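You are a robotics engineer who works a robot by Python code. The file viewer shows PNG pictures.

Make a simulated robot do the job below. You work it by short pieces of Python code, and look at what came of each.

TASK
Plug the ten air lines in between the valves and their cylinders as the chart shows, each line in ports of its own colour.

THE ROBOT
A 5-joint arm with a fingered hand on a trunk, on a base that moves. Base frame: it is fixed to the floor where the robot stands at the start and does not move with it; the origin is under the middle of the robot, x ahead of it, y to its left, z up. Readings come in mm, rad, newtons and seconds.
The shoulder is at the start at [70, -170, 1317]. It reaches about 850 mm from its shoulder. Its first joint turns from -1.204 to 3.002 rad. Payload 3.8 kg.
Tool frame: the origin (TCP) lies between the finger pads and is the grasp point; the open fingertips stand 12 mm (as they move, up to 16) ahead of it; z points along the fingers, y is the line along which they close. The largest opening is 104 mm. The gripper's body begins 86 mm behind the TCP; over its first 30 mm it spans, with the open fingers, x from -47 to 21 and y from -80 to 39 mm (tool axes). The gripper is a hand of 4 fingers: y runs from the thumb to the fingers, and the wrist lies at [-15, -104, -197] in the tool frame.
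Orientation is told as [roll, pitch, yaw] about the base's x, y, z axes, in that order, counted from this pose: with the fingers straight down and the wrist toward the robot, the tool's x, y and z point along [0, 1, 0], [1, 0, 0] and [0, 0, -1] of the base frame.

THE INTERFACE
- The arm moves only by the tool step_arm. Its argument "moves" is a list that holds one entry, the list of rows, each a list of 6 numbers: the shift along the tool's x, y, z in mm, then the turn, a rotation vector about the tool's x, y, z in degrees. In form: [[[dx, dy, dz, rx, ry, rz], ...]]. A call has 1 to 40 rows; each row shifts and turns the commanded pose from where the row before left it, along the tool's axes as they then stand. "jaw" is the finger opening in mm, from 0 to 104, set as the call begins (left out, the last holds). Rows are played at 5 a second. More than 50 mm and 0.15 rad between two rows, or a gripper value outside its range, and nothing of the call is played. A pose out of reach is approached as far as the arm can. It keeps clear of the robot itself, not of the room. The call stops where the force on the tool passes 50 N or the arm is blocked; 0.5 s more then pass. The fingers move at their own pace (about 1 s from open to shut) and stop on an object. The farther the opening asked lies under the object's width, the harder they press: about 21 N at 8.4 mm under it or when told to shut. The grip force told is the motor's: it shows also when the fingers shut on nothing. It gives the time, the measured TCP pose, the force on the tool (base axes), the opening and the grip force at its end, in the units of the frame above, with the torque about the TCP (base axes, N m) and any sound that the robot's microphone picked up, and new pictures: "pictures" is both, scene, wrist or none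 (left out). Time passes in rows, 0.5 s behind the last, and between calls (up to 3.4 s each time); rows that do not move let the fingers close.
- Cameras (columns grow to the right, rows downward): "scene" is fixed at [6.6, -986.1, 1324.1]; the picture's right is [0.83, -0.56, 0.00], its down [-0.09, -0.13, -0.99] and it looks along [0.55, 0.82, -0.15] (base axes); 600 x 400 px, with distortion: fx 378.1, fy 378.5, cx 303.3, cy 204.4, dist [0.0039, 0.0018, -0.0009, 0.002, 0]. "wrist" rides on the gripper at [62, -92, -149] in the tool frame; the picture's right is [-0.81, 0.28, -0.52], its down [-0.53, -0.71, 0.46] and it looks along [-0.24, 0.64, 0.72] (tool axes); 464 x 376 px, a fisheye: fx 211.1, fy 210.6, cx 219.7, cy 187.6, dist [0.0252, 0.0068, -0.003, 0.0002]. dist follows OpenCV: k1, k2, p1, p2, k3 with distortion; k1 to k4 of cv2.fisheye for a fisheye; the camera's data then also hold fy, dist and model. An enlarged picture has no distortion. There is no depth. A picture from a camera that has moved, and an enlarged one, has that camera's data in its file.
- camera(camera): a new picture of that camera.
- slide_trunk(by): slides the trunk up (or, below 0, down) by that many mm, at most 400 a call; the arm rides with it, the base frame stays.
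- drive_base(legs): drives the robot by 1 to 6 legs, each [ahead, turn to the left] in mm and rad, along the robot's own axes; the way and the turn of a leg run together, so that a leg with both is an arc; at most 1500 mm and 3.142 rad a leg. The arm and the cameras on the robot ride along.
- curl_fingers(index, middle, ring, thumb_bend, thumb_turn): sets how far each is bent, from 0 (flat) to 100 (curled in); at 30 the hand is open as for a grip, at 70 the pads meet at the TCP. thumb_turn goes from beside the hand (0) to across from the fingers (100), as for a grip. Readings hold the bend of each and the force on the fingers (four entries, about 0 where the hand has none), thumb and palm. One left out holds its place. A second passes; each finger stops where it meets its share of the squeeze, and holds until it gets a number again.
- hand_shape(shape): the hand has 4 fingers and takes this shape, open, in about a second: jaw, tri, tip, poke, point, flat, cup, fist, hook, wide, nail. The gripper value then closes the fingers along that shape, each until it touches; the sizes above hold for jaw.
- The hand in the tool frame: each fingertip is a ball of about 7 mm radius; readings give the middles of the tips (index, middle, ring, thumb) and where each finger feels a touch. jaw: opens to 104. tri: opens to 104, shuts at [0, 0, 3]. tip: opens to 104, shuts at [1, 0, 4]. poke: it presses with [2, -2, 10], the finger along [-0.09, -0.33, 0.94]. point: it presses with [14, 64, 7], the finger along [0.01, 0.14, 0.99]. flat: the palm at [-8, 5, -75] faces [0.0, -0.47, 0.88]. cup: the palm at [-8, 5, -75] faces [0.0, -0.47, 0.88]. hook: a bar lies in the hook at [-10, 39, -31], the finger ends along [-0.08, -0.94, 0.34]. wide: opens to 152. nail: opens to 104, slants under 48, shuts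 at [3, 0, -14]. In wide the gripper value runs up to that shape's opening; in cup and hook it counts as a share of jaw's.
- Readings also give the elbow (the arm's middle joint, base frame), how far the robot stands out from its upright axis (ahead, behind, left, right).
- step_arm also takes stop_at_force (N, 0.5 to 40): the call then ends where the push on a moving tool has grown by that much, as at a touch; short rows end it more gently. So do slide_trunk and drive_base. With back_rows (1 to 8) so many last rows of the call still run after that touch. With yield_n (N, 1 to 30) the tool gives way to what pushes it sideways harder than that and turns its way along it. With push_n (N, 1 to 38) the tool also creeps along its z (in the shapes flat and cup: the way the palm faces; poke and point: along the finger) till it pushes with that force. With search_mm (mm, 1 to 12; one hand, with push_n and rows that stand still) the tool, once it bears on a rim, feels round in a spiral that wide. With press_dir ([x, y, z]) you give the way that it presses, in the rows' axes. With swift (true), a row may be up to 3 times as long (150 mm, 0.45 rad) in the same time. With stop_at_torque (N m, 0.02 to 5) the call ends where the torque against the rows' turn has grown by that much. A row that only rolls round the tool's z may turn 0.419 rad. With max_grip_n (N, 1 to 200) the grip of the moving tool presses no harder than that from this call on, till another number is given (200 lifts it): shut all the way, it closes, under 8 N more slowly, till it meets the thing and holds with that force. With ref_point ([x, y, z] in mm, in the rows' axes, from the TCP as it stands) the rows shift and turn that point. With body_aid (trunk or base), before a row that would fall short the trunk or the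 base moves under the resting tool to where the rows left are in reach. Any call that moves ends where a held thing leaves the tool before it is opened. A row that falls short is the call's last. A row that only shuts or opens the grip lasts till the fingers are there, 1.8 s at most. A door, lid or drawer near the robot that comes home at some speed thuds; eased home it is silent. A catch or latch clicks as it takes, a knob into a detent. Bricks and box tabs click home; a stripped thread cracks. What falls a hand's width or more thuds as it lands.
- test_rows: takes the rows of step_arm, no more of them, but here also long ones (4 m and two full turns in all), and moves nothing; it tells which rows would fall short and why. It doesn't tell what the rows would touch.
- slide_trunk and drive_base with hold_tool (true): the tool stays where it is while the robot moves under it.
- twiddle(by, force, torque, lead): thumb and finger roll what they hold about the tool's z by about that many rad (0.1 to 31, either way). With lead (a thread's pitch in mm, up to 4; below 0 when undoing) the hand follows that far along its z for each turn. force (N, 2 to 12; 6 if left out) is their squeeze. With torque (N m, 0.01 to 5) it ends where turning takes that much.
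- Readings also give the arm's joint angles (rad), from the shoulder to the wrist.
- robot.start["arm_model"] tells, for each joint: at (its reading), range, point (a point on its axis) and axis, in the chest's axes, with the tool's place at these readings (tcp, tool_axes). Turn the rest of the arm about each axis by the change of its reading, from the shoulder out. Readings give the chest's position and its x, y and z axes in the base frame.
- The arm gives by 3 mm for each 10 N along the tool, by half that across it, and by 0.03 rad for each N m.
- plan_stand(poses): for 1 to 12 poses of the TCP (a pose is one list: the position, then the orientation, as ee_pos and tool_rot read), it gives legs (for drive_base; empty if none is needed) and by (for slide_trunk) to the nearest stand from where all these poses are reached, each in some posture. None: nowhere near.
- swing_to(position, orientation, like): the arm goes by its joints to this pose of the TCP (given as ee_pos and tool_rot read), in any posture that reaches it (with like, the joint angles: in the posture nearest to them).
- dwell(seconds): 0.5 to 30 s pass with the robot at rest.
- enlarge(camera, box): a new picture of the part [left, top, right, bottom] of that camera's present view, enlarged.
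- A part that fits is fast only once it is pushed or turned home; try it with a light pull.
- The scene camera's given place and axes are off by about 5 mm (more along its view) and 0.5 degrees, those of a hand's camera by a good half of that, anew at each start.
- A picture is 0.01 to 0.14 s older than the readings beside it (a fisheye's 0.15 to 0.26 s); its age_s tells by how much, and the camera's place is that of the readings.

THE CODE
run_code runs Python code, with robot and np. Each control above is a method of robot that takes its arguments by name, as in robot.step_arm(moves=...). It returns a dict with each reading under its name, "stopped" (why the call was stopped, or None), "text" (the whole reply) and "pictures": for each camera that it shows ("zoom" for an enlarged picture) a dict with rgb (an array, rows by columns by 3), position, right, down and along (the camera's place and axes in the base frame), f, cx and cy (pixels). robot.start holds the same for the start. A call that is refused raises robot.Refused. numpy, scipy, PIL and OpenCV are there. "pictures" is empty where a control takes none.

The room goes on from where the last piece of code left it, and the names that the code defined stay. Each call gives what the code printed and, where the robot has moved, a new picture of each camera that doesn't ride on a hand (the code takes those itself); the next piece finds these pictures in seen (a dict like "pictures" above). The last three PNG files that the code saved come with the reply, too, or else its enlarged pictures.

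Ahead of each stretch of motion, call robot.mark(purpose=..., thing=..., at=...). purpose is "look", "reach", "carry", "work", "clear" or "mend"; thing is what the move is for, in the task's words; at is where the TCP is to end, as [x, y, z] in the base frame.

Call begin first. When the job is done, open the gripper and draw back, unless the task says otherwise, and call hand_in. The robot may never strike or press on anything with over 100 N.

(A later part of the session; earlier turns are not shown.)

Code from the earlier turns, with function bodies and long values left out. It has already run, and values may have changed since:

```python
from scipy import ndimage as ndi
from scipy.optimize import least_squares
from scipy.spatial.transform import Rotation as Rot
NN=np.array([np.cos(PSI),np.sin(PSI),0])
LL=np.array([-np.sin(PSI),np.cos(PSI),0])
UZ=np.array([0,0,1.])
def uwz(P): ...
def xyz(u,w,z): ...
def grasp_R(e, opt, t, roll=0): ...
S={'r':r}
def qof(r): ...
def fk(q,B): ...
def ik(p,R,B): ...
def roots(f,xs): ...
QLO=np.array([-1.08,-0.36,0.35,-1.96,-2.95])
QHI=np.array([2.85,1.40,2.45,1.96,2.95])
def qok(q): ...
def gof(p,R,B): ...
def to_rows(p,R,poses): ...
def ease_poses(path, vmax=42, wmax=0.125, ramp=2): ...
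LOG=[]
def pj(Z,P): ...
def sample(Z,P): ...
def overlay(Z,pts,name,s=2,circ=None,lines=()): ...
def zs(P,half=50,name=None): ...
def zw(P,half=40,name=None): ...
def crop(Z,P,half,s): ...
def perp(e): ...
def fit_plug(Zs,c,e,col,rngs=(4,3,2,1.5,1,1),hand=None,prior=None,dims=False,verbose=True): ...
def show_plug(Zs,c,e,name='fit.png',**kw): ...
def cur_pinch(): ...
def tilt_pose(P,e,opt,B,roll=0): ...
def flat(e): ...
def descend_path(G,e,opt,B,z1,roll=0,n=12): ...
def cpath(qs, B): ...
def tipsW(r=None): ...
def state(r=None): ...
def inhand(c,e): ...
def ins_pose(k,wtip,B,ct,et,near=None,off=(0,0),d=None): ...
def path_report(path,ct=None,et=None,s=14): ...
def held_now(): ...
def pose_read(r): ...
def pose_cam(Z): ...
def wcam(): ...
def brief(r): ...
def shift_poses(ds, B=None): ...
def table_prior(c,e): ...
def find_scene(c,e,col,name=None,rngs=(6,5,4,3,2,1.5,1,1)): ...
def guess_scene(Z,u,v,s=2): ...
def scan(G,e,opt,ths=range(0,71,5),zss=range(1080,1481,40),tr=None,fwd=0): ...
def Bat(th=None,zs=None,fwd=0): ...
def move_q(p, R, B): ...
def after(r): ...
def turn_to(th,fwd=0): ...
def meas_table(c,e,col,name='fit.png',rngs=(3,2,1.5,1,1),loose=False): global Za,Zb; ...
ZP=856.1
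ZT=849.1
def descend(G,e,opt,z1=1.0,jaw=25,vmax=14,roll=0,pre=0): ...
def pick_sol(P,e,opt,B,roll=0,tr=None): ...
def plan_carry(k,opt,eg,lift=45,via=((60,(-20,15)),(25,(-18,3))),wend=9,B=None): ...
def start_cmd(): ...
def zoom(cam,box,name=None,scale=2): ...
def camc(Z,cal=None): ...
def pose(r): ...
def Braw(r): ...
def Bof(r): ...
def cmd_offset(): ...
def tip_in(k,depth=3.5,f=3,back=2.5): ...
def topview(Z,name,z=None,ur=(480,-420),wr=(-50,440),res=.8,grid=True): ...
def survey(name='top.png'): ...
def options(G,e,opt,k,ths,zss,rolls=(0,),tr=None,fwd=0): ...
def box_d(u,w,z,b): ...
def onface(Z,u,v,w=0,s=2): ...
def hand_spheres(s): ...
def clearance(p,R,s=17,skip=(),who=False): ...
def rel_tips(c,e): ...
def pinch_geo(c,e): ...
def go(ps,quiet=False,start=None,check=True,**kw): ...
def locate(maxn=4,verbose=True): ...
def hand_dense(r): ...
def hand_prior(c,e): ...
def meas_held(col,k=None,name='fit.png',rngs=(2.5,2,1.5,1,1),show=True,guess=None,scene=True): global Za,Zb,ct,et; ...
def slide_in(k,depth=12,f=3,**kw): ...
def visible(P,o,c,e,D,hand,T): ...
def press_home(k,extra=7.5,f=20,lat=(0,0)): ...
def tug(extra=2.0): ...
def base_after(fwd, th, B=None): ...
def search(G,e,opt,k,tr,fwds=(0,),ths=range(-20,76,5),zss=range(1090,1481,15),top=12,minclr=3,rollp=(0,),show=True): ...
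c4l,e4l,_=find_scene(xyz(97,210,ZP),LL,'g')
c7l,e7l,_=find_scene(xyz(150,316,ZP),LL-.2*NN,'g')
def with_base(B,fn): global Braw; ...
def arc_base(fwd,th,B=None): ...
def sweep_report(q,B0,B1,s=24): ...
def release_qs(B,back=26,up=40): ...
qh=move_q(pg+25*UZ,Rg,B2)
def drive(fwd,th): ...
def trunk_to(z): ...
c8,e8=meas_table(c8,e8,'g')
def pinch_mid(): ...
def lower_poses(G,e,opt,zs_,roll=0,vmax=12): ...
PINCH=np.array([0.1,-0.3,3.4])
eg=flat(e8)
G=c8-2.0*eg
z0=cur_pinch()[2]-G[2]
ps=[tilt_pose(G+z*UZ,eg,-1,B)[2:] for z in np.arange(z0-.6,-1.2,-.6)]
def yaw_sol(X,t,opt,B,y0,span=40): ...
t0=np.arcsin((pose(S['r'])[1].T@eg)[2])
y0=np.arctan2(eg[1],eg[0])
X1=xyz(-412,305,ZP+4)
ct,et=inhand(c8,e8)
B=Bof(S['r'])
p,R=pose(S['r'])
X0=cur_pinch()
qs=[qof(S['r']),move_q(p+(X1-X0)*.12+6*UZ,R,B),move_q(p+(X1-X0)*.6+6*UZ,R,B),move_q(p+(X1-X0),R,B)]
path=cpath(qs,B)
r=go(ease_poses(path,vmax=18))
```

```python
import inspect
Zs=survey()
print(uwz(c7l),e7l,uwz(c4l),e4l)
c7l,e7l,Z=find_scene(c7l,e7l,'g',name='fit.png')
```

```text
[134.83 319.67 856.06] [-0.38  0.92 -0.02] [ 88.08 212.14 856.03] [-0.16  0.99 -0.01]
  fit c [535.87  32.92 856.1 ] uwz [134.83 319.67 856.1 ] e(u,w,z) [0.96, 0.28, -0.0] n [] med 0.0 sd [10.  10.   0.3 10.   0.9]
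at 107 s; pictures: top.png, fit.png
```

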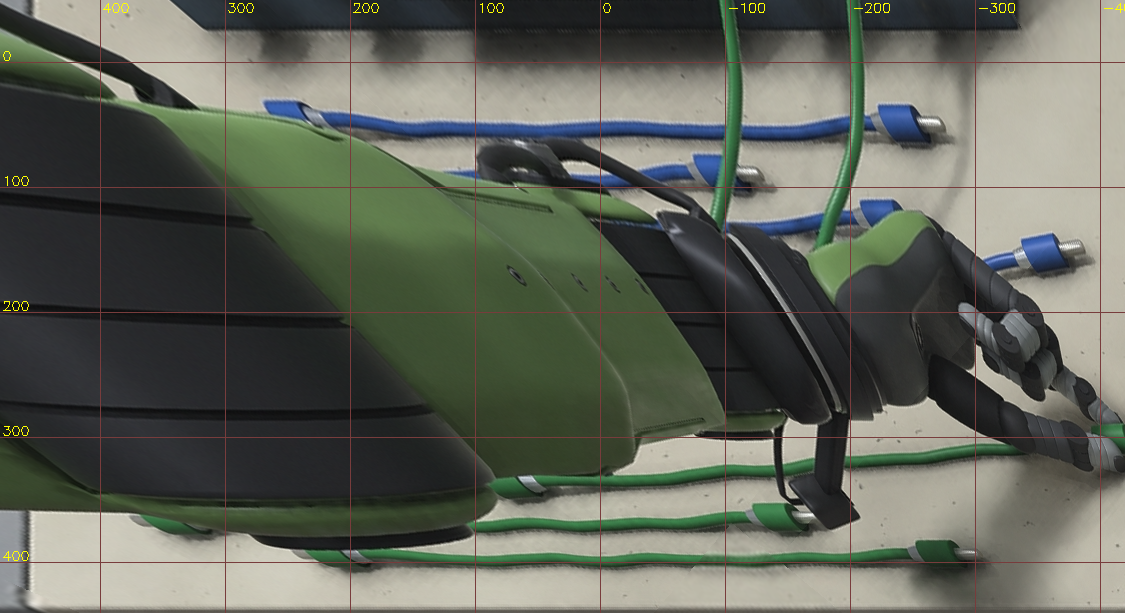

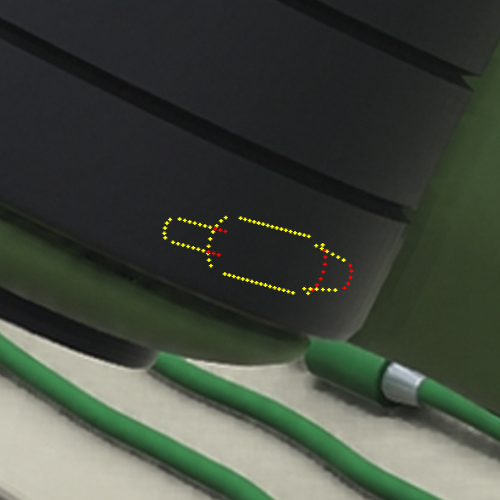

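```python
p,R=pose(S['r']); B=Bof(S['r'])
robot.mark(purpose='clear',thing='green air line',at=[float(x) for x in p+130*UZ])
qs=[qof(S['r']),move_q(p+12*UZ,R,B),move_q(p+30*UZ,R,B)]
ps=[(p,R),(p,R)]+ease_poses(cpath(qs,B),vmax=16)
r=go(ps,jaw=23); state()
r=trunk_to(1300)
B1=Bat(50); s=pick_sol(c7l+70*UZ-2*e7l,e7l,1,B1,tr=(10,50)); print([(np.degrees(x[0]),x[1]) for x in s])
print(search(c7l-2*e7l,e7l,1,'5g',(22,42),top=8))
```

```text
t 109.3 stop: None uwz [-408.2  303.3  889.5] F(u,w,z) [0.17 1.59 0.  ] w 21.5 gf 0.0 q [-0.5   1.39  1.78 -1.2   0.75] zs 1200.8 {}
   err(u,w,z) [ 0.96 -0.12 -0.36] deg [ 0.03  0.2  -0.  ] 6 rows
   tips [-0.4, 18.3, 4.1] [0.4, -20.5, 3.2] ff [0.0, 0.1, 0.0, 0.0, 0.1, 0.1] bend [60.0, 93.0, 95.0, 61.0, 100.0] touch None T [0.02, 0.01, 0.01]
t 111.0 stop: None uwz [-408.87  302.79  988.48] F(u,w,z) [ 0.33 -0.64  0.  ] w 21.5 gf 0.2 q [-0.52  1.41  1.78 -1.2   0.79] zs 1296.7 {}
   B [29.579, -17.162, 0.349, 1295.626]
[]
cost 2.5 fwd 0 th 50 zs 1297 t 27 r 0 q [-0.81  1.26  2.01 -0.39  1.92] clr [261.  13.  99.] | ins roll -1 q [ 0.41  0.88  0.91 -1.36  2.11] clr [ 8. 64. 47.]
cost 3.6 fwd 0 th 50 zs 1300 t 29 r 0 q [-0.81  1.23  1.98 -0.34  1.91] clr [260.  13.  99.] | ins roll -1 q [ 0.38  0.88  0.94 -1.33  2.15] clr [ 8. 63. 47.]
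cost 4.4 fwd 0 th 55 zs 1360 t 33 r 0 q [-0.76  0.99  1.75 -0.12  1.77] clr [259.  12.  99.] | ins roll -1 q [ 0.25  0.88  0.78 -1.11  2.34] clr [ 8. 63. 47.]
[(0, np.float64(50.0), np.float64(1296.7), np.float64(0.47123889803846897), 0), (0, np.float64(50.0), np.float64(1300.0), np.float64(0.5061454830783556), 0), (0, np.float64(55.0), np.float64(1360.0), np.float64(0.5759586531581288), 0)]
at 111 s; pictures: scene
```

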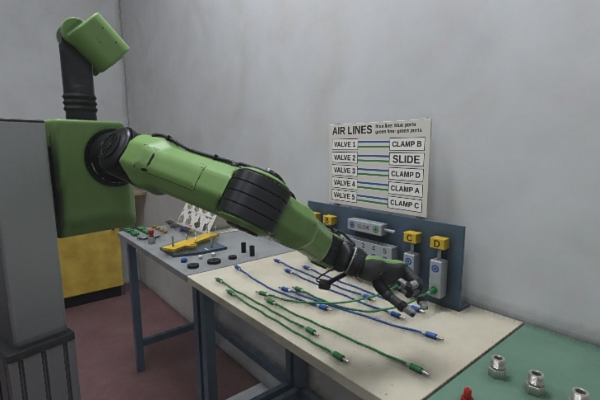

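```python
Zs=survey()
c7l,e7l,Z=find_scene(c7l,e7l,'g',name='fit.png')
c8r,e8r,Z=find_scene(xyz(-414,306,ZP),-LL,'g',name='fit2.png')
c4l,e4l,Z=find_scene(c4l,e4l,'g')
```

```text
fit c [536.2   33.28 856.03] uwz [135.15 319.3  856.03] e(u,w,z) [0.958, 0.288, -0.016] n [73] med 0.08 sd [0.37 0.74 0.32 0.53 0.3 ]
  fit c [ 610.78 -510.98  856.07] uwz [-413.99  304.61  856.07] e(u,w,z) [-0.998, 0.037, 0.044] n [75] med 0.06 sd [0.4  0.33 0.3  0.6  0.42]
  fit c [647.9   -1.8  856.03] uwz [ 88.08 212.11 856.03] e(u,w,z) [0.999, 0.052, -0.012] n [71] med 0.09 sd [0.45 0.73 0.32 0.47 0.29]
at 111 s; pictures: top.png, fit.png, fit2.png
```

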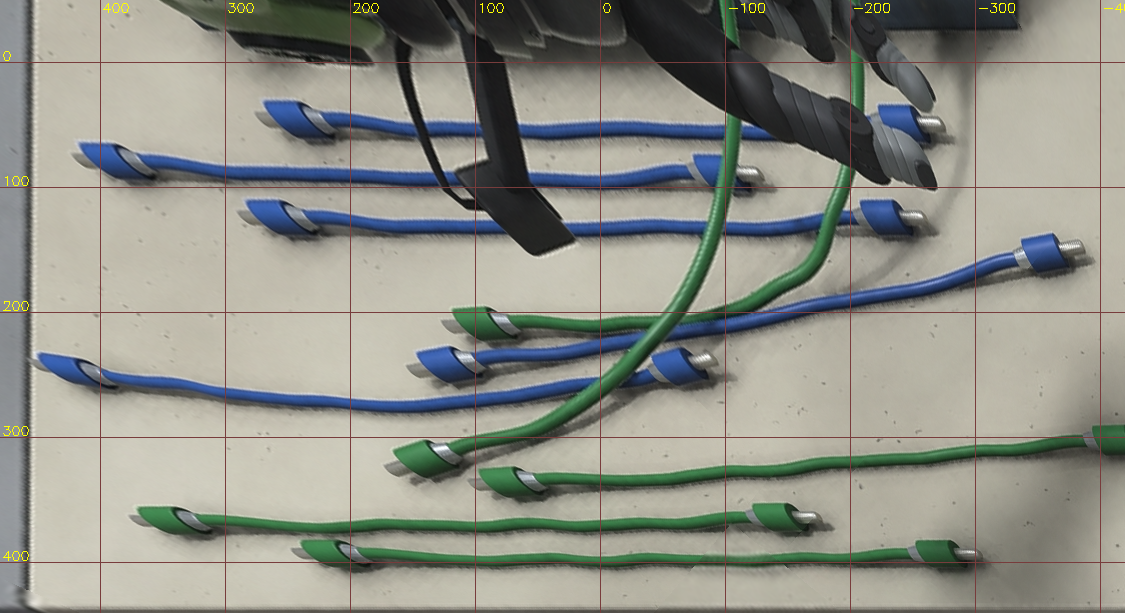

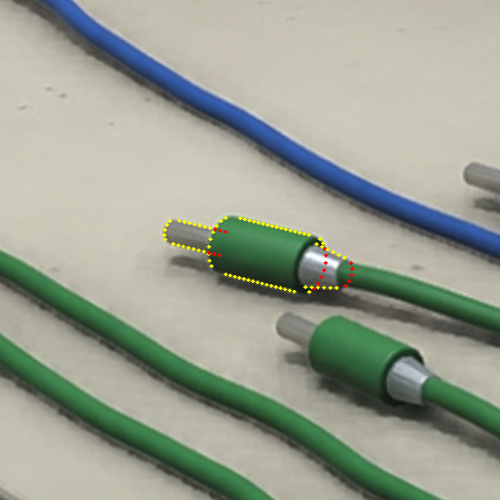

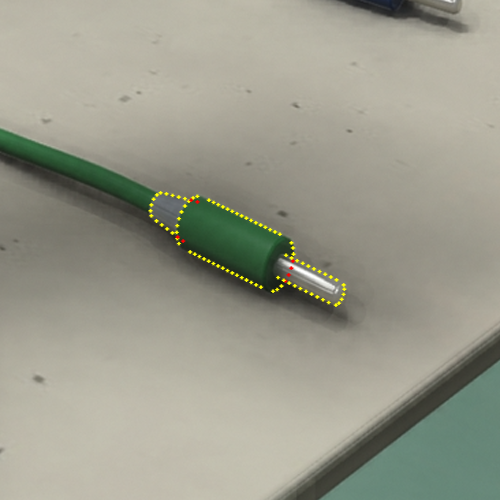

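```python
def flat_(e): e=np.array([e[0],e[1],0]); return e/np.linalg.norm(e)
e=flat_(e7l); G=c7l-1.5*e; G[2]=ZP
B0=Bof(S['r']); B1=Bat(50)
for dz in (0,2,10,20,30,40,50): print(dz,[(round(np.degrees(x[0]),1),x[1]) for x in pick_sol(G+dz*UZ,e,1,B1,tr=(0,60))])
for th in (48,50,52,54):
    print(th,[(round(np.degrees(x[0]),1),x[1]) for x in pick_sol(G+2*UZ,e,1,Bat(th),tr=(0,60))])
scan(G+2*UZ,e,1,ths=range(40,66,2),zss=range(1240,1421,20))
```

```text
0 [(np.float64(27.8), array([-0.81,  1.26,  2.  , -0.37,  1.92])), (np.float64(59.7), array([-0.68,  0.99,  1.6 ,  0.39,  2.02]))]
2 [(np.float64(26.7), array([-0.81,  1.27,  2.02, -0.4 ,  1.92]))]
10 [(np.float64(22.9), array([-0.83,  1.34,  2.07, -0.5 ,  1.95]))]
20 []
30 []
40 []
50 []
48 []
50 [(np.float64(26.7), array([-0.81,  1.27,  2.02, -0.4 ,  1.92]))]
52 [(np.float64(18.0), array([-0.85,  1.34,  2.1 , -0.6 ,  1.92]))]
54 [(np.float64(11.9), array([-0.88,  1.38,  2.14, -0.75,  1.93]))]
opt 1 zs:  1240  1260  1280  1300  1320  1340  1360  1380  1400  1420
th  48        .     .    30     .     .     .     .     .     .     .
th  50        .     .     .    30     .     .     .     .     .     .
th  52        .     .     .    20    29     .     .     .     .     .
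th  54        .     .     .     .    19    28     .     .     .     .
th  56        .     .     .     .    13    18    26     .     .     .
th  58        .     .     .     .     8    11    15    23     .     1
th  60        .     .     .     .     3     6     8    11  1/17     3
th  62        .     .     .     .     .     1     .     .     .     .
at 111 s; pictures: none, as the robot has not moved
```

```python
def hover_q(G,e,opt,B,t,dz):
    y0=np.arctan2(e[1],e[0]); s=yaw_sol(G+dz*UZ,np.radians(t),opt,B,y0); s.sort(key=lambda x:abs(x[0]-y0)); 
    print('  hover yaw off',round(np.degrees(s[0][0]-y0),1),s[0][1]); return s[0][1]
B1=Bat(49.6); qh=hover_q(G,e,1,B1,30,35)
path=cpath([qof(S['r']),qh],B0); path_report(path,s=23); print([np.round(uwz(p)).tolist() for p,R in path[::20]])
sweep_report(qh,B0,B1)
robot.mark(purpose='reach',thing='green air line from Clamp C',at=[float(x) for x in G])
r=go(ease_poses(path))
r=turn_to(49.6); locate()
```

```text
Traceback (most recent call last):
  File "code88", line 4, in <module>
    B1=Bat(49.6); qh=hover_q(G,e,1,B1,30,35)
                     ~~~~~~~^^^^^^^^^^^^^^^^
  File "code88", line 3, in hover_q
    print('  hover yaw off',round(np.degrees(s[0][0]-y0),1),s[0][1]); return s[0][1]
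                                             ~^^^
IndexError: list index out of range
at 111 s; pictures: none, as the robot has not moved
```

```python
y0=np.arctan2(e[1],e[0])
for t in (20,25,30,35,40):
  for dz in (2,20,35):
    def po(y): ee=np.array([np.cos(y),np.sin(y),0]); R=grasp_R(ee,1,np.radians(t)); return G+dz*UZ-R@PINCH,R
    print(t,dz,[(round(np.degrees(y-y0),1),ik(*po(y),B1)[0]) for y in roots(lambda y:gof(*po(y),B1),y0+np.radians(np.arange(-40,41,3.)))])
```

```text
20 2 [(np.float64(-33.8), array([-0.51,  0.78,  2.21, -1.23,  1.73]))]
20 20 [(np.float64(-38.2), array([-0.48,  0.78,  2.27, -1.35,  1.77])), (np.float64(1.2), array([-0.85,  1.42,  2.12, -0.56,  1.98]))]
20 35 []
25 2 [(np.float64(-27.6), array([-0.62,  0.91,  2.18, -0.99,  1.86]))]
25 20 [(np.float64(-31.7), array([-0.61,  0.93,  2.25, -1.11,  1.93])), (np.float64(-15.0), array([-0.77,  1.22,  2.18, -0.76,  2.03]))]
25 35 [(np.float64(-36.8), array([-0.57,  0.92,  2.3 , -1.24,  1.96])), (np.float64(-21.4), array([-0.76,  1.23,  2.25, -0.92,  2.12]))]
30 2 [(np.float64(1.7), array([-0.8 ,  1.26,  1.97, -0.29,  1.92]))]
30 20 [(np.float64(20.8), array([-0.86,  1.47,  1.85,  0.06,  1.88]))]
30 35 []
35 2 [(np.float64(4.8), array([-0.8 ,  1.25,  1.89, -0.1 ,  1.93]))]
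35 20 [(np.float64(17.3), array([-0.84,  1.41,  1.82,  0.12,  1.92]))]
35 35 [(np.float64(26.3), array([-0.86,  1.51,  1.77,  0.28,  1.91]))]
40 2 [(np.float64(4.7), array([-0.78,  1.21,  1.83,  0.01,  1.94]))]
40 20 [(np.float64(14.1), array([-0.81,  1.34,  1.79,  0.18,  1.96]))]
40 35 [(np.float64(21.6), array([-0.83,  1.44,  1.75,  0.31,  1.96]))]
at 111 s; pictures: none, as the robot has not moved
```

```python
def near_q(X,R,B,q0,wt=60):
    def res(q):
        p2,R2=fk(q,B); return np.r_[(p2+R2@PINCH-X)*5,wt*Rot.from_matrix(R2@R.T).as_rotvec()]
    return least_squares(res,np.clip(q0,QLO+1e-3,QHI-1e-3),bounds=(QLO,QHI)).x
def gdesc(q,B,e,opt):
    p,R=fk(q,B); y=R[:,1]; roll=np.degrees(np.arcsin(y[2])); h=np.cross(y,UZ)*opt; h/=np.linalg.norm(h); h*=np.sign(h@e)
    return dict(yaw=round(float(np.degrees(np.arctan2(np.cross(e,h)[2],e@h))),1),roll=round(float(roll),1),t=round(float(np.degrees(np.arctan2(R[:,2]@h,-R[2,2]))),1))
B1=Bat(49.8); Rg=grasp_R(e,1,np.radians(31)); qp=near_q(G+2*UZ,Rg,B1,np.array([-0.8,1.26,1.97,-0.29,1.92])); print(qp,gdesc(qp,B1,e,1))
qh=near_q(G+35*UZ,Rg,B1,qp); print(qh,gdesc(qh,B1,e,1))
path=cpath([qof(S['r']),qh],B0); path_report(path,s=23); print([np.round(uwz(p)).tolist() for p,R in path[::20]])
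sweep_report(qh,B0,B1)
robot.mark(purpose='reach',thing='green air line from Clamp C',at=[float(x) for x in G])
r=go(ease_poses(path))
r=turn_to(49.8); locate()
```

```text
[-0.81  1.28  1.98 -0.3   1.97] {'yaw': 0.3, 'roll': -1.2, 't': 30.4}
[-0.82  1.4   2.23 -0.81  2.07] {'yaw': -8.6, 'roll': 1.3, 't': 18.7}
min clr wall 264 table 49 plugs 99
[[-409.0, 303.0, 988.0], [-364.0, 303.0, 960.0], [-317.0, 310.0, 936.0], [-267.0, 323.0, 916.0], [-216.0, 341.0, 903.0], [-166.0, 364.0, 895.0]]
sweep clr [273.  49.  99.] from [-120.  390.  894.] to [133. 318. 894.]
t 114.3 stop: None uwz [-118.62  389.75  893.33] F(u,w,z) [-0.22 -0.18 -0.2 ] w 21.5 gf 0.2 q [-0.83  1.41  2.22 -0.81  2.08] zs 1298.6 {}
   err(u,w,z) [ 1.18  0.01 -0.77] deg [ 0.03  0.29 -0.04] 14 rows
t 116.3 stop: None uwz [136.44 318.75 892.96] F(u,w,z) [0.44 0.35 0.  ] w 21.5 gf 0.0 q [-0.83  1.41  2.22 -0.81  2.07] zs 1298.7 {}
   B [29.41, -14.705, 0.873, 1295.384]
   locate ['Bg', 'Bb', '1g', '1b'] corr(u,w,z) [-1.62 -0.22  1.3 ] res 0.09 read- [1.8 1.3 0.4] fk- [-0.3  1.2  2.1]
at 116 s; pictures: scene, 353_zoom.png, 354_zoom.png, 355_zoom.png
```

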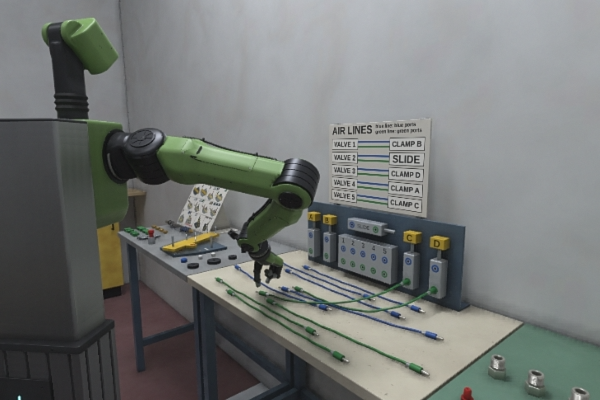

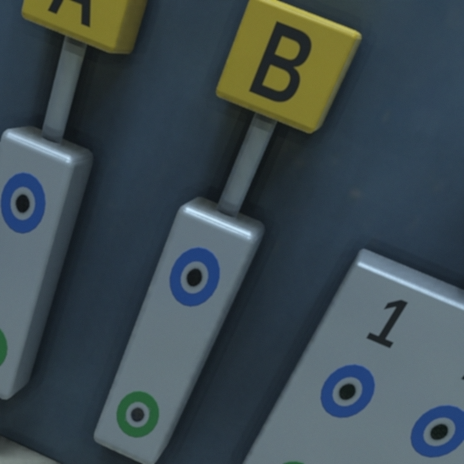

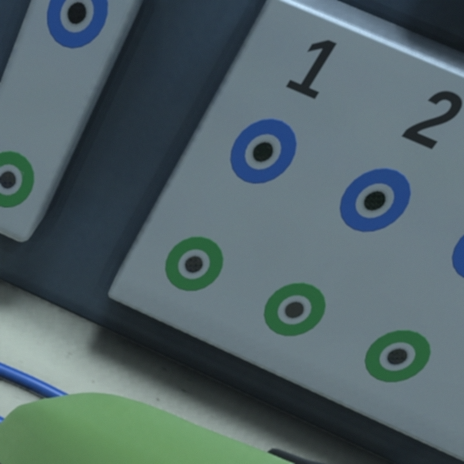

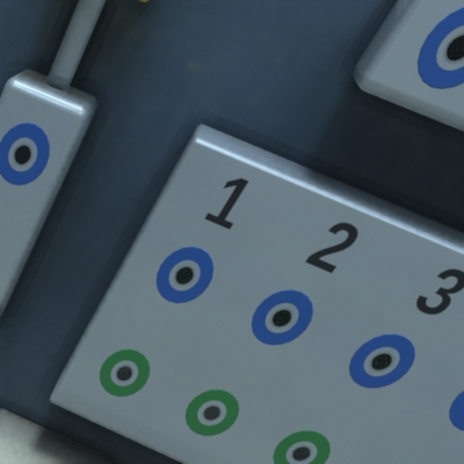

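```python
c,e=meas_table(c7l,e7l,'g'); e=flat_(e); G=c-1.5*e; G[2]=ZP
B=Bof(S['r']); Rg=grasp_R(e,1,np.radians(31)); qp=near_q(G+2*UZ,Rg,B,qof(S['r'])); print(qp,gdesc(qp,B,e,1))
for dz in (10,6,4,2,1): 
    q=near_q(G+dz*UZ,Rg,B,qp); print(dz,q,gdesc(q,B,e,1))
p,R=fk(qp,B); ct,et=R.T@(c-p),R.T@e
for w in (120,60,25,7,-18):
    ro,q,p_,R_=ins_pose('5g',w,B,ct,et); print(w,round(np.degrees(ro)),q,np.round(clearance(p_,R_,14)))
```

```text
fit c [535.84  32.4  856.34] uwz [134.32 319.76 856.34] e(u,w,z) [0.949, 0.317, -0.003] n [70, 29] med 0.08 sd [0.15 0.13 0.1  0.36 0.25]
[-0.83  1.31  1.96 -0.26  1.98] {'yaw': 0.5, 'roll': -1.9, 't': 30.2}
10 [-0.86  1.4   2.04 -0.41  2.06] {'yaw': -1.8, 'roll': -3.2, 't': 25.8}
6 [-0.85  1.37  1.97 -0.28  2.03] {'yaw': 0.7, 'roll': -3.4, 't': 29.3}
4 [-0.84  1.34  1.97 -0.27  2.  ] {'yaw': 0.6, 'roll': -2.6, 't': 29.8}
2 [-0.83  1.31  1.96 -0.26  1.98] {'yaw': 0.5, 'roll': -1.9, 't': 30.2}
1 [-0.83  1.29  1.96 -0.26  1.96] {'yaw': 0.5, 'roll': -1.6, 't': 30.4}
120 -14 [-0.19  0.97  1.65 -1.77  2.49] [145.  62.  99.]
60 -10 [ 0.01  0.94  1.4  -1.61  2.36] [85. 63. 83.]
25 -6 [ 0.15  0.92  1.23 -1.5   2.28] [50. 65. 64.]
7 -4 [ 0.23  0.9   1.13 -1.43  2.23] [32. 66. 58.]
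-18 -1 [ 0.36  0.89  0.97 -1.34  2.17] [ 7. 65. 47.]
at 116 s; pictures: fit.png
```

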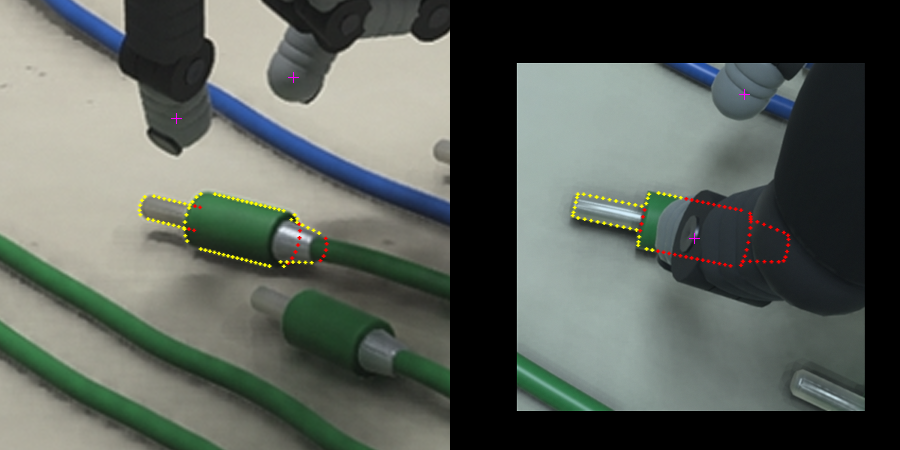

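```python
def grip_q(X,e,opt,t,B,q0,wr=3.,wy=1.,wt=.4,roll=0):
    R=grasp_R(e,opt,np.radians(t),np.radians(roll)); a=np.cross(UZ,e)
    def res(q):
        p2,R2=fk(q,B); v=np.degrees(Rot.from_matrix(R2@R.T).as_rotvec()); return np.r_[(p2+R2@PINCH-X)*30,wr*(v@e),wy*v[2],wt*(v@a)]
    return least_squares(res,np.clip(q0,QLO+1e-3,QHI-1e-3),bounds=(QLO,QHI)).x
def small_path(qs,B):
    # poses for small moves: model displacement added to the present measured pose
    p,R=pose(S['r']); p0,R0=fk(qof(S['r']),B); dR=R@R0.T
    return [(fk(q,B)[0]+p-p0,dR@fk(q,B)[1]) for q in qs]
qp=grip_q(G+2*UZ,e,1,30,B,qp); print(qp,gdesc(qp,B,e,1))
Rg=fk(qp,B)[1]
q6=near_q(G+6*UZ,Rg,B,qp); print(q6,gdesc(q6,B,e,1)); q18=near_q(G+18*UZ,Rg,B,q6); print(q18,gdesc(q18,B,e,1))
path=cpath([qof(S['r']),q18,q6],B); print([np.round(uwz(p+R@PINCH)-uwz(G),1).tolist() for p,R in path[::15]])
r=go(ease_poses(path,vmax=12)); locate(); c,e2=meas_table(c,e,'g'); print(rel_tips(c,e2))
```

```text
[-0.82  1.29  2.   -0.37  1.91] {'yaw': 0.1, 'roll': -0.1, 't': 26.4}
[-0.84  1.34  2.02 -0.38  1.96] {'yaw': 0.1, 'roll': -1.2, 't': 25.6}
[-0.85  1.4   2.13 -0.6   2.01] {'yaw': -3.6, 'roll': -0.5, 't': 20.3}
[[2.9, -0.2, 34.9], [1.7, 0.6, 29.9], [0.8, 1.0, 25.4], [0.2, 0.9, 21.5], [0.1, 0.2, 18.3], [0.2, -0.6, 15.4], [0.1, -0.6, 12.1], [-0.1, -0.3, 8.7]]
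t 117.7 stop: None uwz [132.54 318.35 864.98] F(u,w,z) [ 0.16  0.59 -0.4 ] w 21.5 gf 0.0 q [-0.84  1.35  2.02 -0.39  1.96] zs 1298.8 {}
   err(u,w,z) [ 0.98 -0.09 -0.11] deg [-0.11 -0.05  0.  ] 5 rows
   locate ['Bg', '1g', '1b', 'Bb'] corr(u,w,z) [-1.17  0.07  1.19] res 0.11 read- [0.1 1.9 1. ] fk- [-0.1  1.2  1.2]
  fit c [535.55  32.33 856.43] uwz [134.28 320.06 856.43] e(u,w,z) [0.951, 0.31, -0.01] n [33, 56] med 0.06 sd [0.1  0.09 0.13 0.24 0.27]
[[ -2.18 -18.66   5.3 ]
 [ -2.21  20.11   7.33]]
at 118 s; pictures: scene, fit.png
```

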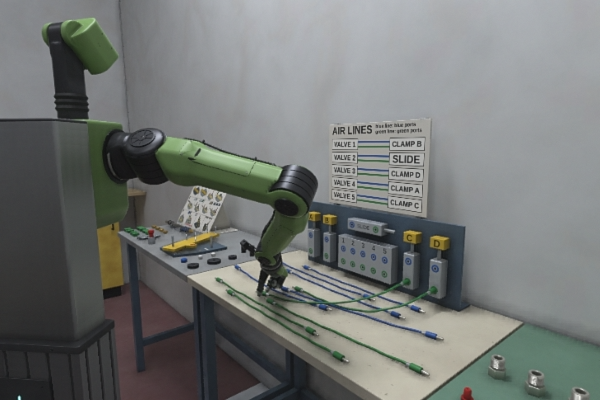

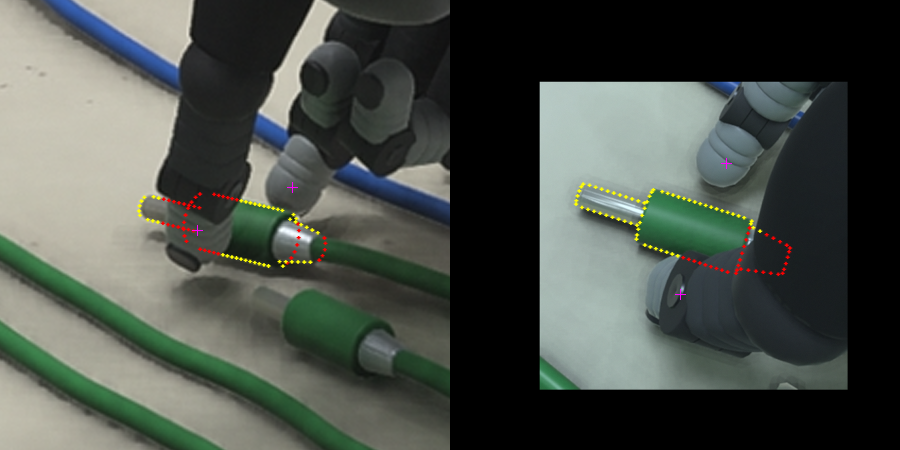

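```python
def touch_down(c,e,opt,t,back=1.5,z0=3.4,z1=-1.0,step=.6,f=1.2,**kw):
    B=Bof(S['r']); G=c-back*e; q=qof(S['r']); qs=[]
    for z in np.arange(z0,z1-.01,-step): q=grip_q(G+z*UZ,e,opt,t,B,q,**kw); qs.append(q)
    print('  ',gdesc(qs[0],B,e,opt),gdesc(qs[-1],B,e,opt))
    r=go(small_path(qs,B),stop_at_force=f); state(); print('   pinch over axis',round((cur_pinch()-c)[2],2),rel_tips(c,e).round(1).tolist()); return r
e=flat_(e2); r=touch_down(c,e,1,28)
```

```text
{'yaw': 0.0, 'roll': -0.1, 't': 25.9} {'yaw': -0.0, 'roll': 0.0, 't': 28.5}
t 119.0 stop: stopped in row 4: the force on the tool changed by as much as was asked; the commanded pose now lies on the row's line, as far along as the tool got uwz [133.31 318.4  860.95] F(u,w,z) [ 0.63 -0.67  1.3 ] w 24.0 gf 0.1 q [-0.82  1.29  2.01 -0.37  1.92] zs 1298.8 {}
   err(u,w,z) [ 1.99 -0.38  2.38] deg [-1.75 -0.63  0.25] 8 rows
   tips [-0.1, 17.7, 3.3] [-0.5, -19.6, 2.8] ff [0.0, 0.0, 0.0, 0.0, 0.5, 0.0] bend [61.0, 93.0, 95.0, 61.0, 100.0] touch [None, None, None, [-5.8, -21.3, 11.2]] T [0.0, 0.01, 0.03]
   pinch over axis 1.53 [[-0.0, -19.0, 1.5], [-0.7, 18.3, 1.9]]
at 119 s; pictures: scene
```

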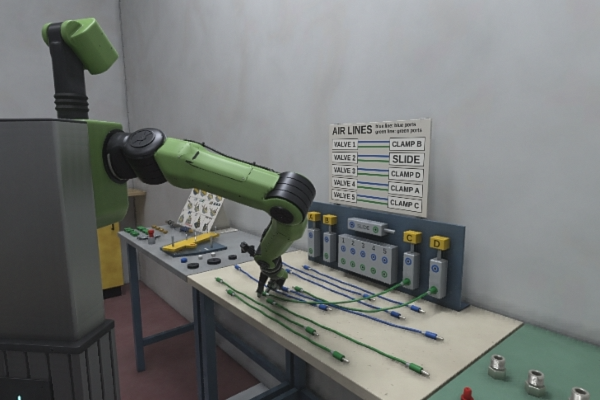

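```python
def pinch(col,c,e,n=2):
    global ct,et
    r=robot.step_arm(moves=[[[0,0,0,0,0,0]]*n],jaw=0,pictures='wrist'); S['r']=r; LOG.append(r); brief(r); state(); locate()
    c,e=meas_table(c,e,col,loose=True); ct,et=inhand(c,e); print('   s,y,d',np.round(pinch_geo(c,e),2),'et',et); return c,e
c,e=pinch('g',c,e)
```

```text
t 120.1 stop: None uwz [133.07 318.22 860.62] F(u,w,z) [ 1.09 -0.12  0.5 ] w 9.8 gf 9.5 q [-0.82  1.29  2.   -0.37  1.92] zs 1298.7 {}
   tips [5.7, 10.5, 4.2] [-0.5, -11.6, 1.9] ff [12.1, 0.0, 0.0, 0.1, 12.7, 0.0] bend [67.0, 95.0, 97.0, 66.0, 100.0] touch [[2.5, 6.6, 4.9], None, None, [1.4, -6.0, 3.6]] T [0.01, 0.03, -0.01]
   locate ['Bg', '1g', '1b', 'Bb'] corr(u,w,z) [-2.46  0.34  0.83] res 0.16 read- [0.4 2.6 1.2] fk- [0.1 1.3 1.2]
  fit c [534.97  32.15 856.94] uwz [134.16 320.65 856.94] e(u,w,z) [0.95, 0.312, -0.015] n [37, 43] med 0.05 sd [0.14 0.13 0.19 0.28 0.27]
   s,y,d [-0.22 -0.33  2.96] et [ 0.89 -0.    0.46]
at 121 s; pictures: scene, fit.png
```

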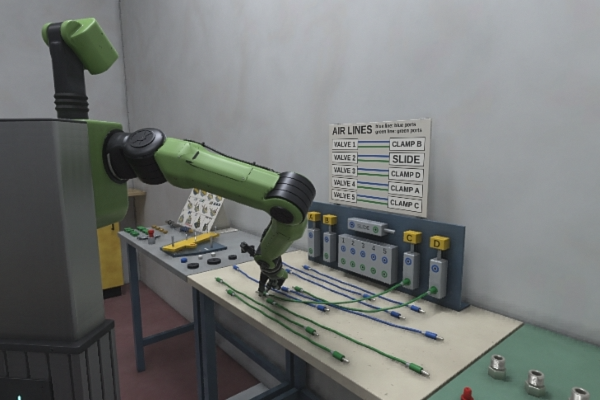

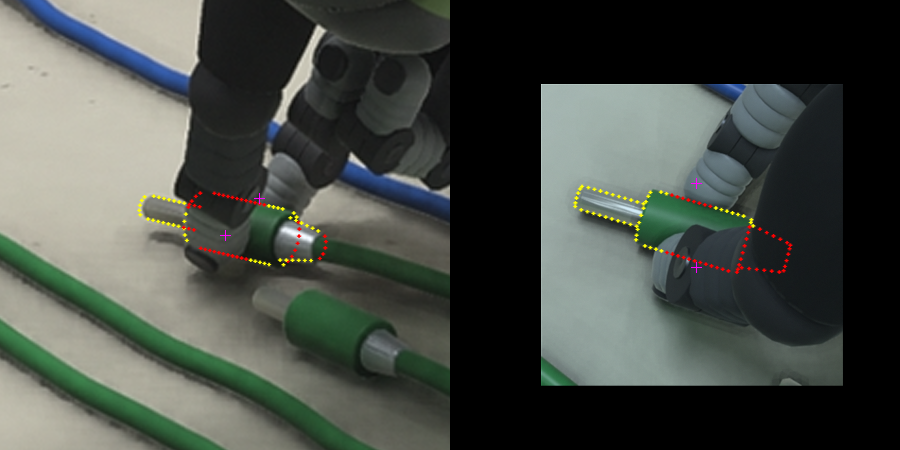

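```python
Za=zs(xyz(135,275,ZT+3),50,'a.png'); Zb=zw(xyz(135,275,ZT+3),60,'b.png')
print([(x['clock'],x['gripper_width'],x['grasp_force']) for x in LOG[-40:]])
```

```text
[(33.8, 97.2, 0.0), (41.2, 22.7, 0.0), (42.1, 92.9, 0.0), (43.4, 102.1, 0.0), (45.3, 25.8, 7.3), (46.7, 15.7, 11.9), (51.7, 7.5, 5.0), (53.5, 9.7, 8.2), (55.5, 8.8, 5.7), (63.8, 25.0, 0.1), (65.2, 25.0, 0.0), (66.9, 24.4, 0.1), (68.4, 24.4, 0.0), (70.1, 8.7, 8.4), (71.2, 12.2, 1.4), (72.7, 9.3, 3.2), (75.0, 8.1, 3.8), (76.5, 8.1, 4.3), (80.6, 23.6, 0.0), (82.1, 23.6, 0.1), (83.7, 8.1, 20.4), (85.8, 8.0, 21.1), (88.2, 7.4, 21.0), (90.0, 8.3, 20.7), (91.0, 8.3, 21.1), (91.7, 8.3, 21.0), (97.2, 23.0, 0.2), (99.6, 23.0, 0.2), (101.0, 23.0, 0.0), (102.1, 23.0, 0.0), (103.7, 21.5, 0.1), (104.8, 9.0, 9.4), (106.9, 8.8, 9.8), (109.3, 21.5, 0.0), (111.0, 21.5, 0.2), (114.3, 21.5, 0.2), (116.3, 21.5, 0.0), (117.7, 21.5, 0.0), (119.0, 24.0, 0.1), (120.1, 9.8, 9.5)]
at 121 s; pictures: a.png, b.png
```

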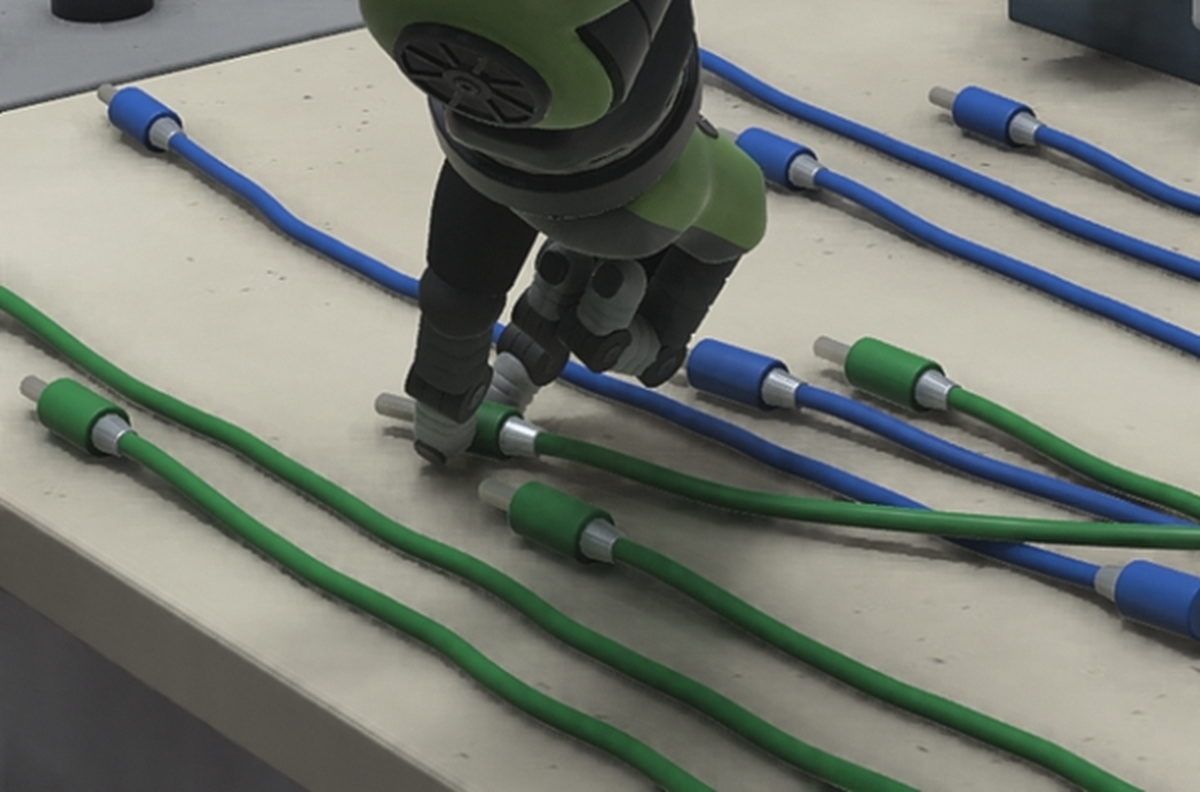

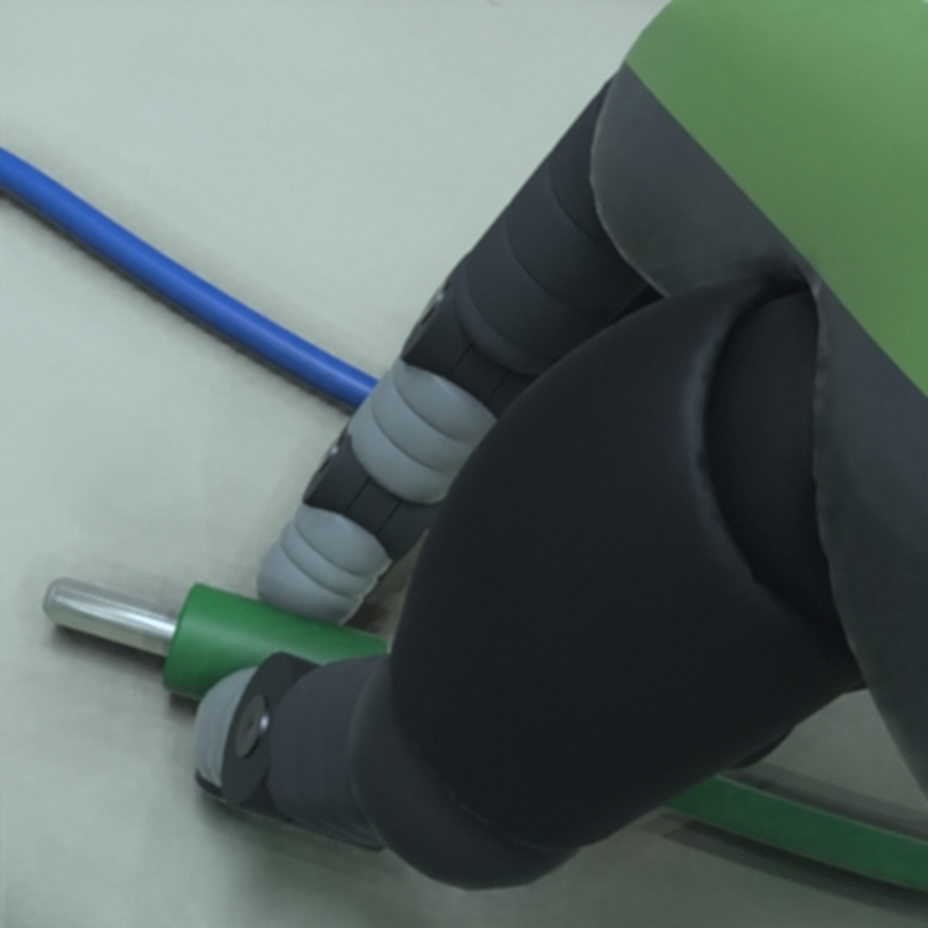

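```python
def hose_pts(Z,P,d,col,ss=np.arange(-40,41,5.),half=12,z=None):
    z=ZT+3 if z is None else z; P=np.array([P[0],P[1],z]); d=flat_(d); a=np.cross(UZ,d); xs=np.arange(-half,half+.01,.1); out=[]
    for s in ss:
        Q=P+d*s+a*xs[:,None]; uv=pj(Z,Q); H,Wd=Z['rgb'].shape[:2]
        if uv.min()<2 or uv[:,0].max()>Wd-2 or uv[:,1].max()>H-2: continue
        f=sample(Z,Q[None])[0].astype(float); ch=((f[:,2]-(f[:,0]+f[:,1])/2) if col=='b' else (f[:,1]-(f[:,0]+f[:,2])/2))/(f.max(1)+25)
        m=ch>max(.2,ch.max()*.45); lab,n=ndi.label(ndi.binary_closing(m,np.ones(12)))
        if n==0: continue
        k=min(range(1,n+1),key=lambda k:abs(xs[lab==k].mean())); x=xs[lab==k]; o=camc(Z)[0]; v=(P+d*s-o); v-=d*(v@d); wexp=6/abs(v[2]/np.linalg.norm(v))
        if abs((x[-1]-x[0])/wexp-1)<.25: out.append((s,(x[0]+x[-1])/2,(x[-1]-x[0])/wexp))
    return np.array(out),P,d,a
for Z in (Za,Zb):
    o_,P_,d_,a_=hose_pts(Z,xyz(165,275,ZT+3),LL,'b',np.arange(-70,71,7.),half=16); print([np.round(uwz(P_+d_*s+a_*x)[:2],1).tolist()+[round(w,2)] for s,x,w in o_])
B=Bof(S['r'])
for u in (135,150,165,180,195):
    q=grip_q(xyz(u,276,ZP+5),LL,1,27,B,qof(S['r']),wy=.5); print(u,q,gdesc(q,B,LL,1))
for u in (110,135,150,165):
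    q=grip_q(xyz(u,370,ZP+5),LL,1,27,B,qof(S['r']),wy=.5); print(u,q,gdesc(q,B,LL,1))
```

```text
[[102.0, 265.5, np.float64(0.82)], [109.0, 266.5, np.float64(0.84)], [116.0, 266.6, np.float64(0.78)], [123.0, 267.0, np.float64(0.79)], [130.0, 268.2, np.float64(0.9)], [137.0, 269.4, np.float64(0.95)], [144.0, 270.4, np.float64(0.91)], [151.0, 270.6, np.float64(0.99)]]
[[151.0, 272.2, np.float64(0.91)], [158.0, 272.3, np.float64(0.94)], [165.0, 272.4, np.float64(0.92)], [172.0, 272.3, np.float64(0.92)], [179.0, 272.2, np.float64(0.92)], [186.0, 271.9, np.float64(0.92)], [193.0, 271.5, np.float64(0.94)], [200.0, 270.9, np.float64(0.92)]]
135 [-0.68  1.12  1.97 -0.51  2.04] {'yaw': -0.5, 'roll': 0.1, 't': 33.3}
150 [-0.63  1.04  1.95 -0.49  2.01] {'yaw': -2.0, 'roll': 0.1, 't': 37.5}
165 [-0.58  0.95  1.95 -0.5   1.99] {'yaw': -4.3, 'roll': -0.0, 't': 40.8}
180 [-0.53  0.86  1.96 -0.55  1.95] {'yaw': -7.1, 'roll': -0.3, 't': 42.9}
195 [-0.47  0.77  1.98 -0.66  1.88] {'yaw': -10.9, 'roll': -0.6, 't': 42.6}
110 [-0.79  1.05  2.31 -1.04  1.76] {'yaw': 1.5, 'roll': -0.6, 't': 13.8}
135 [-0.74  0.96  2.29 -0.96  1.72] {'yaw': 1.8, 'roll': -0.4, 't': 19.5}
150 [-0.71  0.9   2.27 -0.93  1.69] {'yaw': 1.5, 'roll': -0.2, 't': 22.9}
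165 [-0.67  0.82  2.26 -0.91  1.66] {'yaw': 0.7, 'roll': -0.1, 't': 25.9}
at 121 s; pictures: none, as the robot has not moved
```

```python
def hop(A,d,opt,t,lift=10,end=.3):
    # carry the held plug a short way and rest it on the hose at A (direction d)
    B=Bof(S['r']); P0=cur_pinch(); c,e=held_now(); dz=P0[2]-c[2]; q0=qof(S['r'])
    X=np.array([A[0],A[1],ZT+13+dz-end])+d*((P0-c)@e); q1=grip_q(X,d,opt,t,B,q0,wy=.6); print('  ',gdesc(q1,B,d,opt),q1)
    Ra=pose(S['r'])[1]; Rb=fk(q1,B)[1]; qs=[q0]
    for f,h in ((.03,lift*.6),(.35,lift+1),(.75,lift+1),(.97,lift-1)):
        Xi=P0+(X-P0)*f; Xi[2]=P0[2]+h; qs.append(near_q(Xi,Ra@Rot.from_rotvec(f*Rot.from_matrix(Ra.T@Rb).as_rotvec()).as_matrix(),B,qs[-1]))
    qs.append(q1); ps=small_path(qs[1:],B); return ps
def deepen(dz,opt,d,t,gn=2.5):
    B=Bof(S['r']); P0=cur_pinch(); q=qof(S['r']); R=pose(S['r'])[1]; qs=[]
    for f in (.35,.7,1): q=near_q(P0-dz*f*UZ,R,B,q); qs.append(q)
    r=go([pose(S['r'])]+small_path(qs,B),max_grip_n=gn); state(); return r
d_=flat_(LL-.1*NN); A=xyz(138,271,ZT+3)
ps=hop(A,d_,1,28); print([np.round(uwz(p+R@PINCH),1).tolist() for p,R in ps]); print(np.round(to_rows(*pose(S['r']),ps),1))
```

```text
{'yaw': -1.1, 'roll': 0.2, 't': 35.6} [-0.7   1.17  1.9  -0.35  2.06]
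[[132.3, 317.9, 864.4], [133.5, 302.4, 869.4], [134.9, 282.9, 869.4], [135.6, 272.2, 867.5], [135.7, 270.8, 863.3]]
[[ 2.4  1.5 -5.5  1.2 -0.9  1.1]
 [-1.  14.9 -6.5 -1.7  2.2  4.1]
 [-2.7 19.  -2.1 -3.3  4.7  3.9]
 [-1.8 10.6  1.1 -2.2  2.6  2.1]
 [-2.4  1.4  3.4 -0.9  0.7  0. ]]
at 121 s; pictures: none, as the robot has not moved
```

```python
robot.mark(purpose='carry',thing='green air line to valve 5',at=[float(x) for x in xyz(-92,12,906.4)])
r=go(ps); state(); locate()
c,e=held_now(); e=flat_(e); c,e=meas_table(c,e,'g',loose=True,rngs=(4,3,2,1.5,1,1)); ct,et=inhand(c,e); print('s,y,d',np.round(pinch_geo(c,e),2),et,uwz(cur_pinch()))
```

```text
t 122.5 stop: None uwz [136.27 269.84 865.71] F(u,w,z) [ 0.05  0.5  -0.1 ] w 10.9 gf 11.7 q [-0.69  1.17  1.9  -0.35  2.06] zs 1298.7 {}
   err(u,w,z) [ 2.57 -0.48 -0.32] deg [ 0.24  0.05 -0.12] 5 rows
   tips [2.1, 10.7, 4.4] [0.6, -11.8, 2.2] ff [9.5, 0.0, 0.0, 0.0, 9.6, 0.0] bend [67.0, 100.0, 100.0, 66.0, 100.0] touch [[1.1, 6.9, 5.0], None, None, [0.3, -7.2, 3.8]] T [0.01, -0.01, 0.04]
   locate ['1g', 'Bg', '1b', 'Bb'] corr(u,w,z) [-1.6   0.53 -0.01] res 0.07 read- [1.8 2.4 1.8] fk- [0.3 1.7 2.4]
  fit c [583.59  42.78 860.77] uwz [139.42 271.16 860.77] e(u,w,z) [0.995, 0.067, 0.081] n [33, 49] med 0.14 sd [0.19 0.16 0.23 0.38 0.49]
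s,y,d [-1.74  0.31  3.03] [0.85 0.01 0.52] [136.49 271.01 862.84]
at 123 s; pictures: scene, fit.png
```

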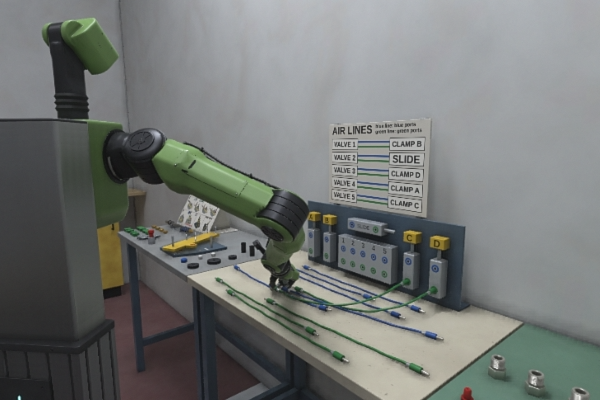

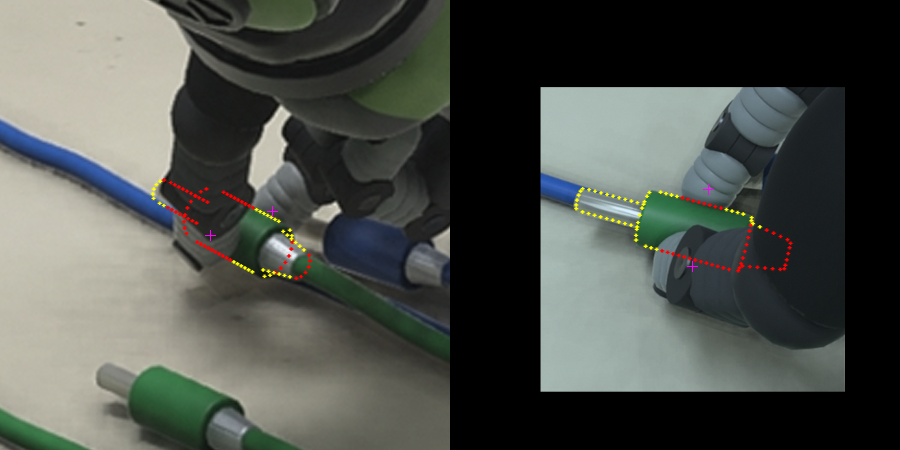

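```python
def meas_anvil(col,name='fit.png'):
    global ct,et,Za,Zb
    c,e=held_now(); Za=zs(c); Zb=zw(c,39); hd=hand_dense(S['r'])
    c,e=fit_plug([Za,Zb],c,e,col,hand=hd,rngs=(4,3,2,1.5,1,1),prior=hand_prior); ct,et=inhand(c,e)
    show_plug([Za,Zb],c,e,name=name,size=450,hand=hd,half_mm=55,extra=tipsW()); print('   s,y,d',np.round(pinch_geo(c,e),2),'tilt',round(np.degrees(np.arcsin(et[2])),1)); return c,e
c_,e_=meas_anvil('g','fit0.png')
r=deepen(3.8,1,d_,30)
locate(); ct,et=inhand(c_,e_); c,e=meas_anvil('g')
```

```text
fit c [583.56  42.72 860.8 ] uwz [139.37 271.2  860.8 ] e(u,w,z) [0.994, 0.072, 0.086] n [33, 49] med 0.11 sd [0.18 0.15 0.23 0.42 0.57]
   s,y,d [-1.68  0.28  3.01] tilt 30.9
t 123.9 stop: None uwz [137.88 271.18 864.54] F(u,w,z) [0.36 0.56 0.7 ] w 8.9 gf 3.0 q [-0.68  1.14  1.89 -0.34  2.03] zs 1298.8 {}
   err(u,w,z) [3.46 0.59 2.81] deg [0.11 0.02 0.35] 4 rows
   tips [1.4, 12.2, 4.0] [1.3, -12.7, 2.8] ff [2.5, 0.0, 0.0, 0.0, 2.7, 0.0] bend [65.0, 97.0, 99.0, 66.0, 100.0] touch [[0.0, 6.9, 5.8], None, None, [0.0, -7.1, 5.3]] T [-0.03, 0.0, -0.01]
   locate ['Bg', '1g', '1b', 'Bb'] corr(u,w,z) [-2.41 -0.66 -0.41] res 0.06 read- [1.9 1.8 1.4] fk- [0.5 2.2 2.2]
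  fit c [583.69  43.87 857.7 ] uwz [140.49 270.94 857.7 ] e(u,w,z) [0.996, 0.081, 0.041] n [30, 48] med 0.07 sd [0.16 0.14 0.2  0.28 0.34]
   s,y,d [-1.76  0.33  4.47] tilt 34.0
at 124 s; pictures: scene, fit0.png, fit.png
```

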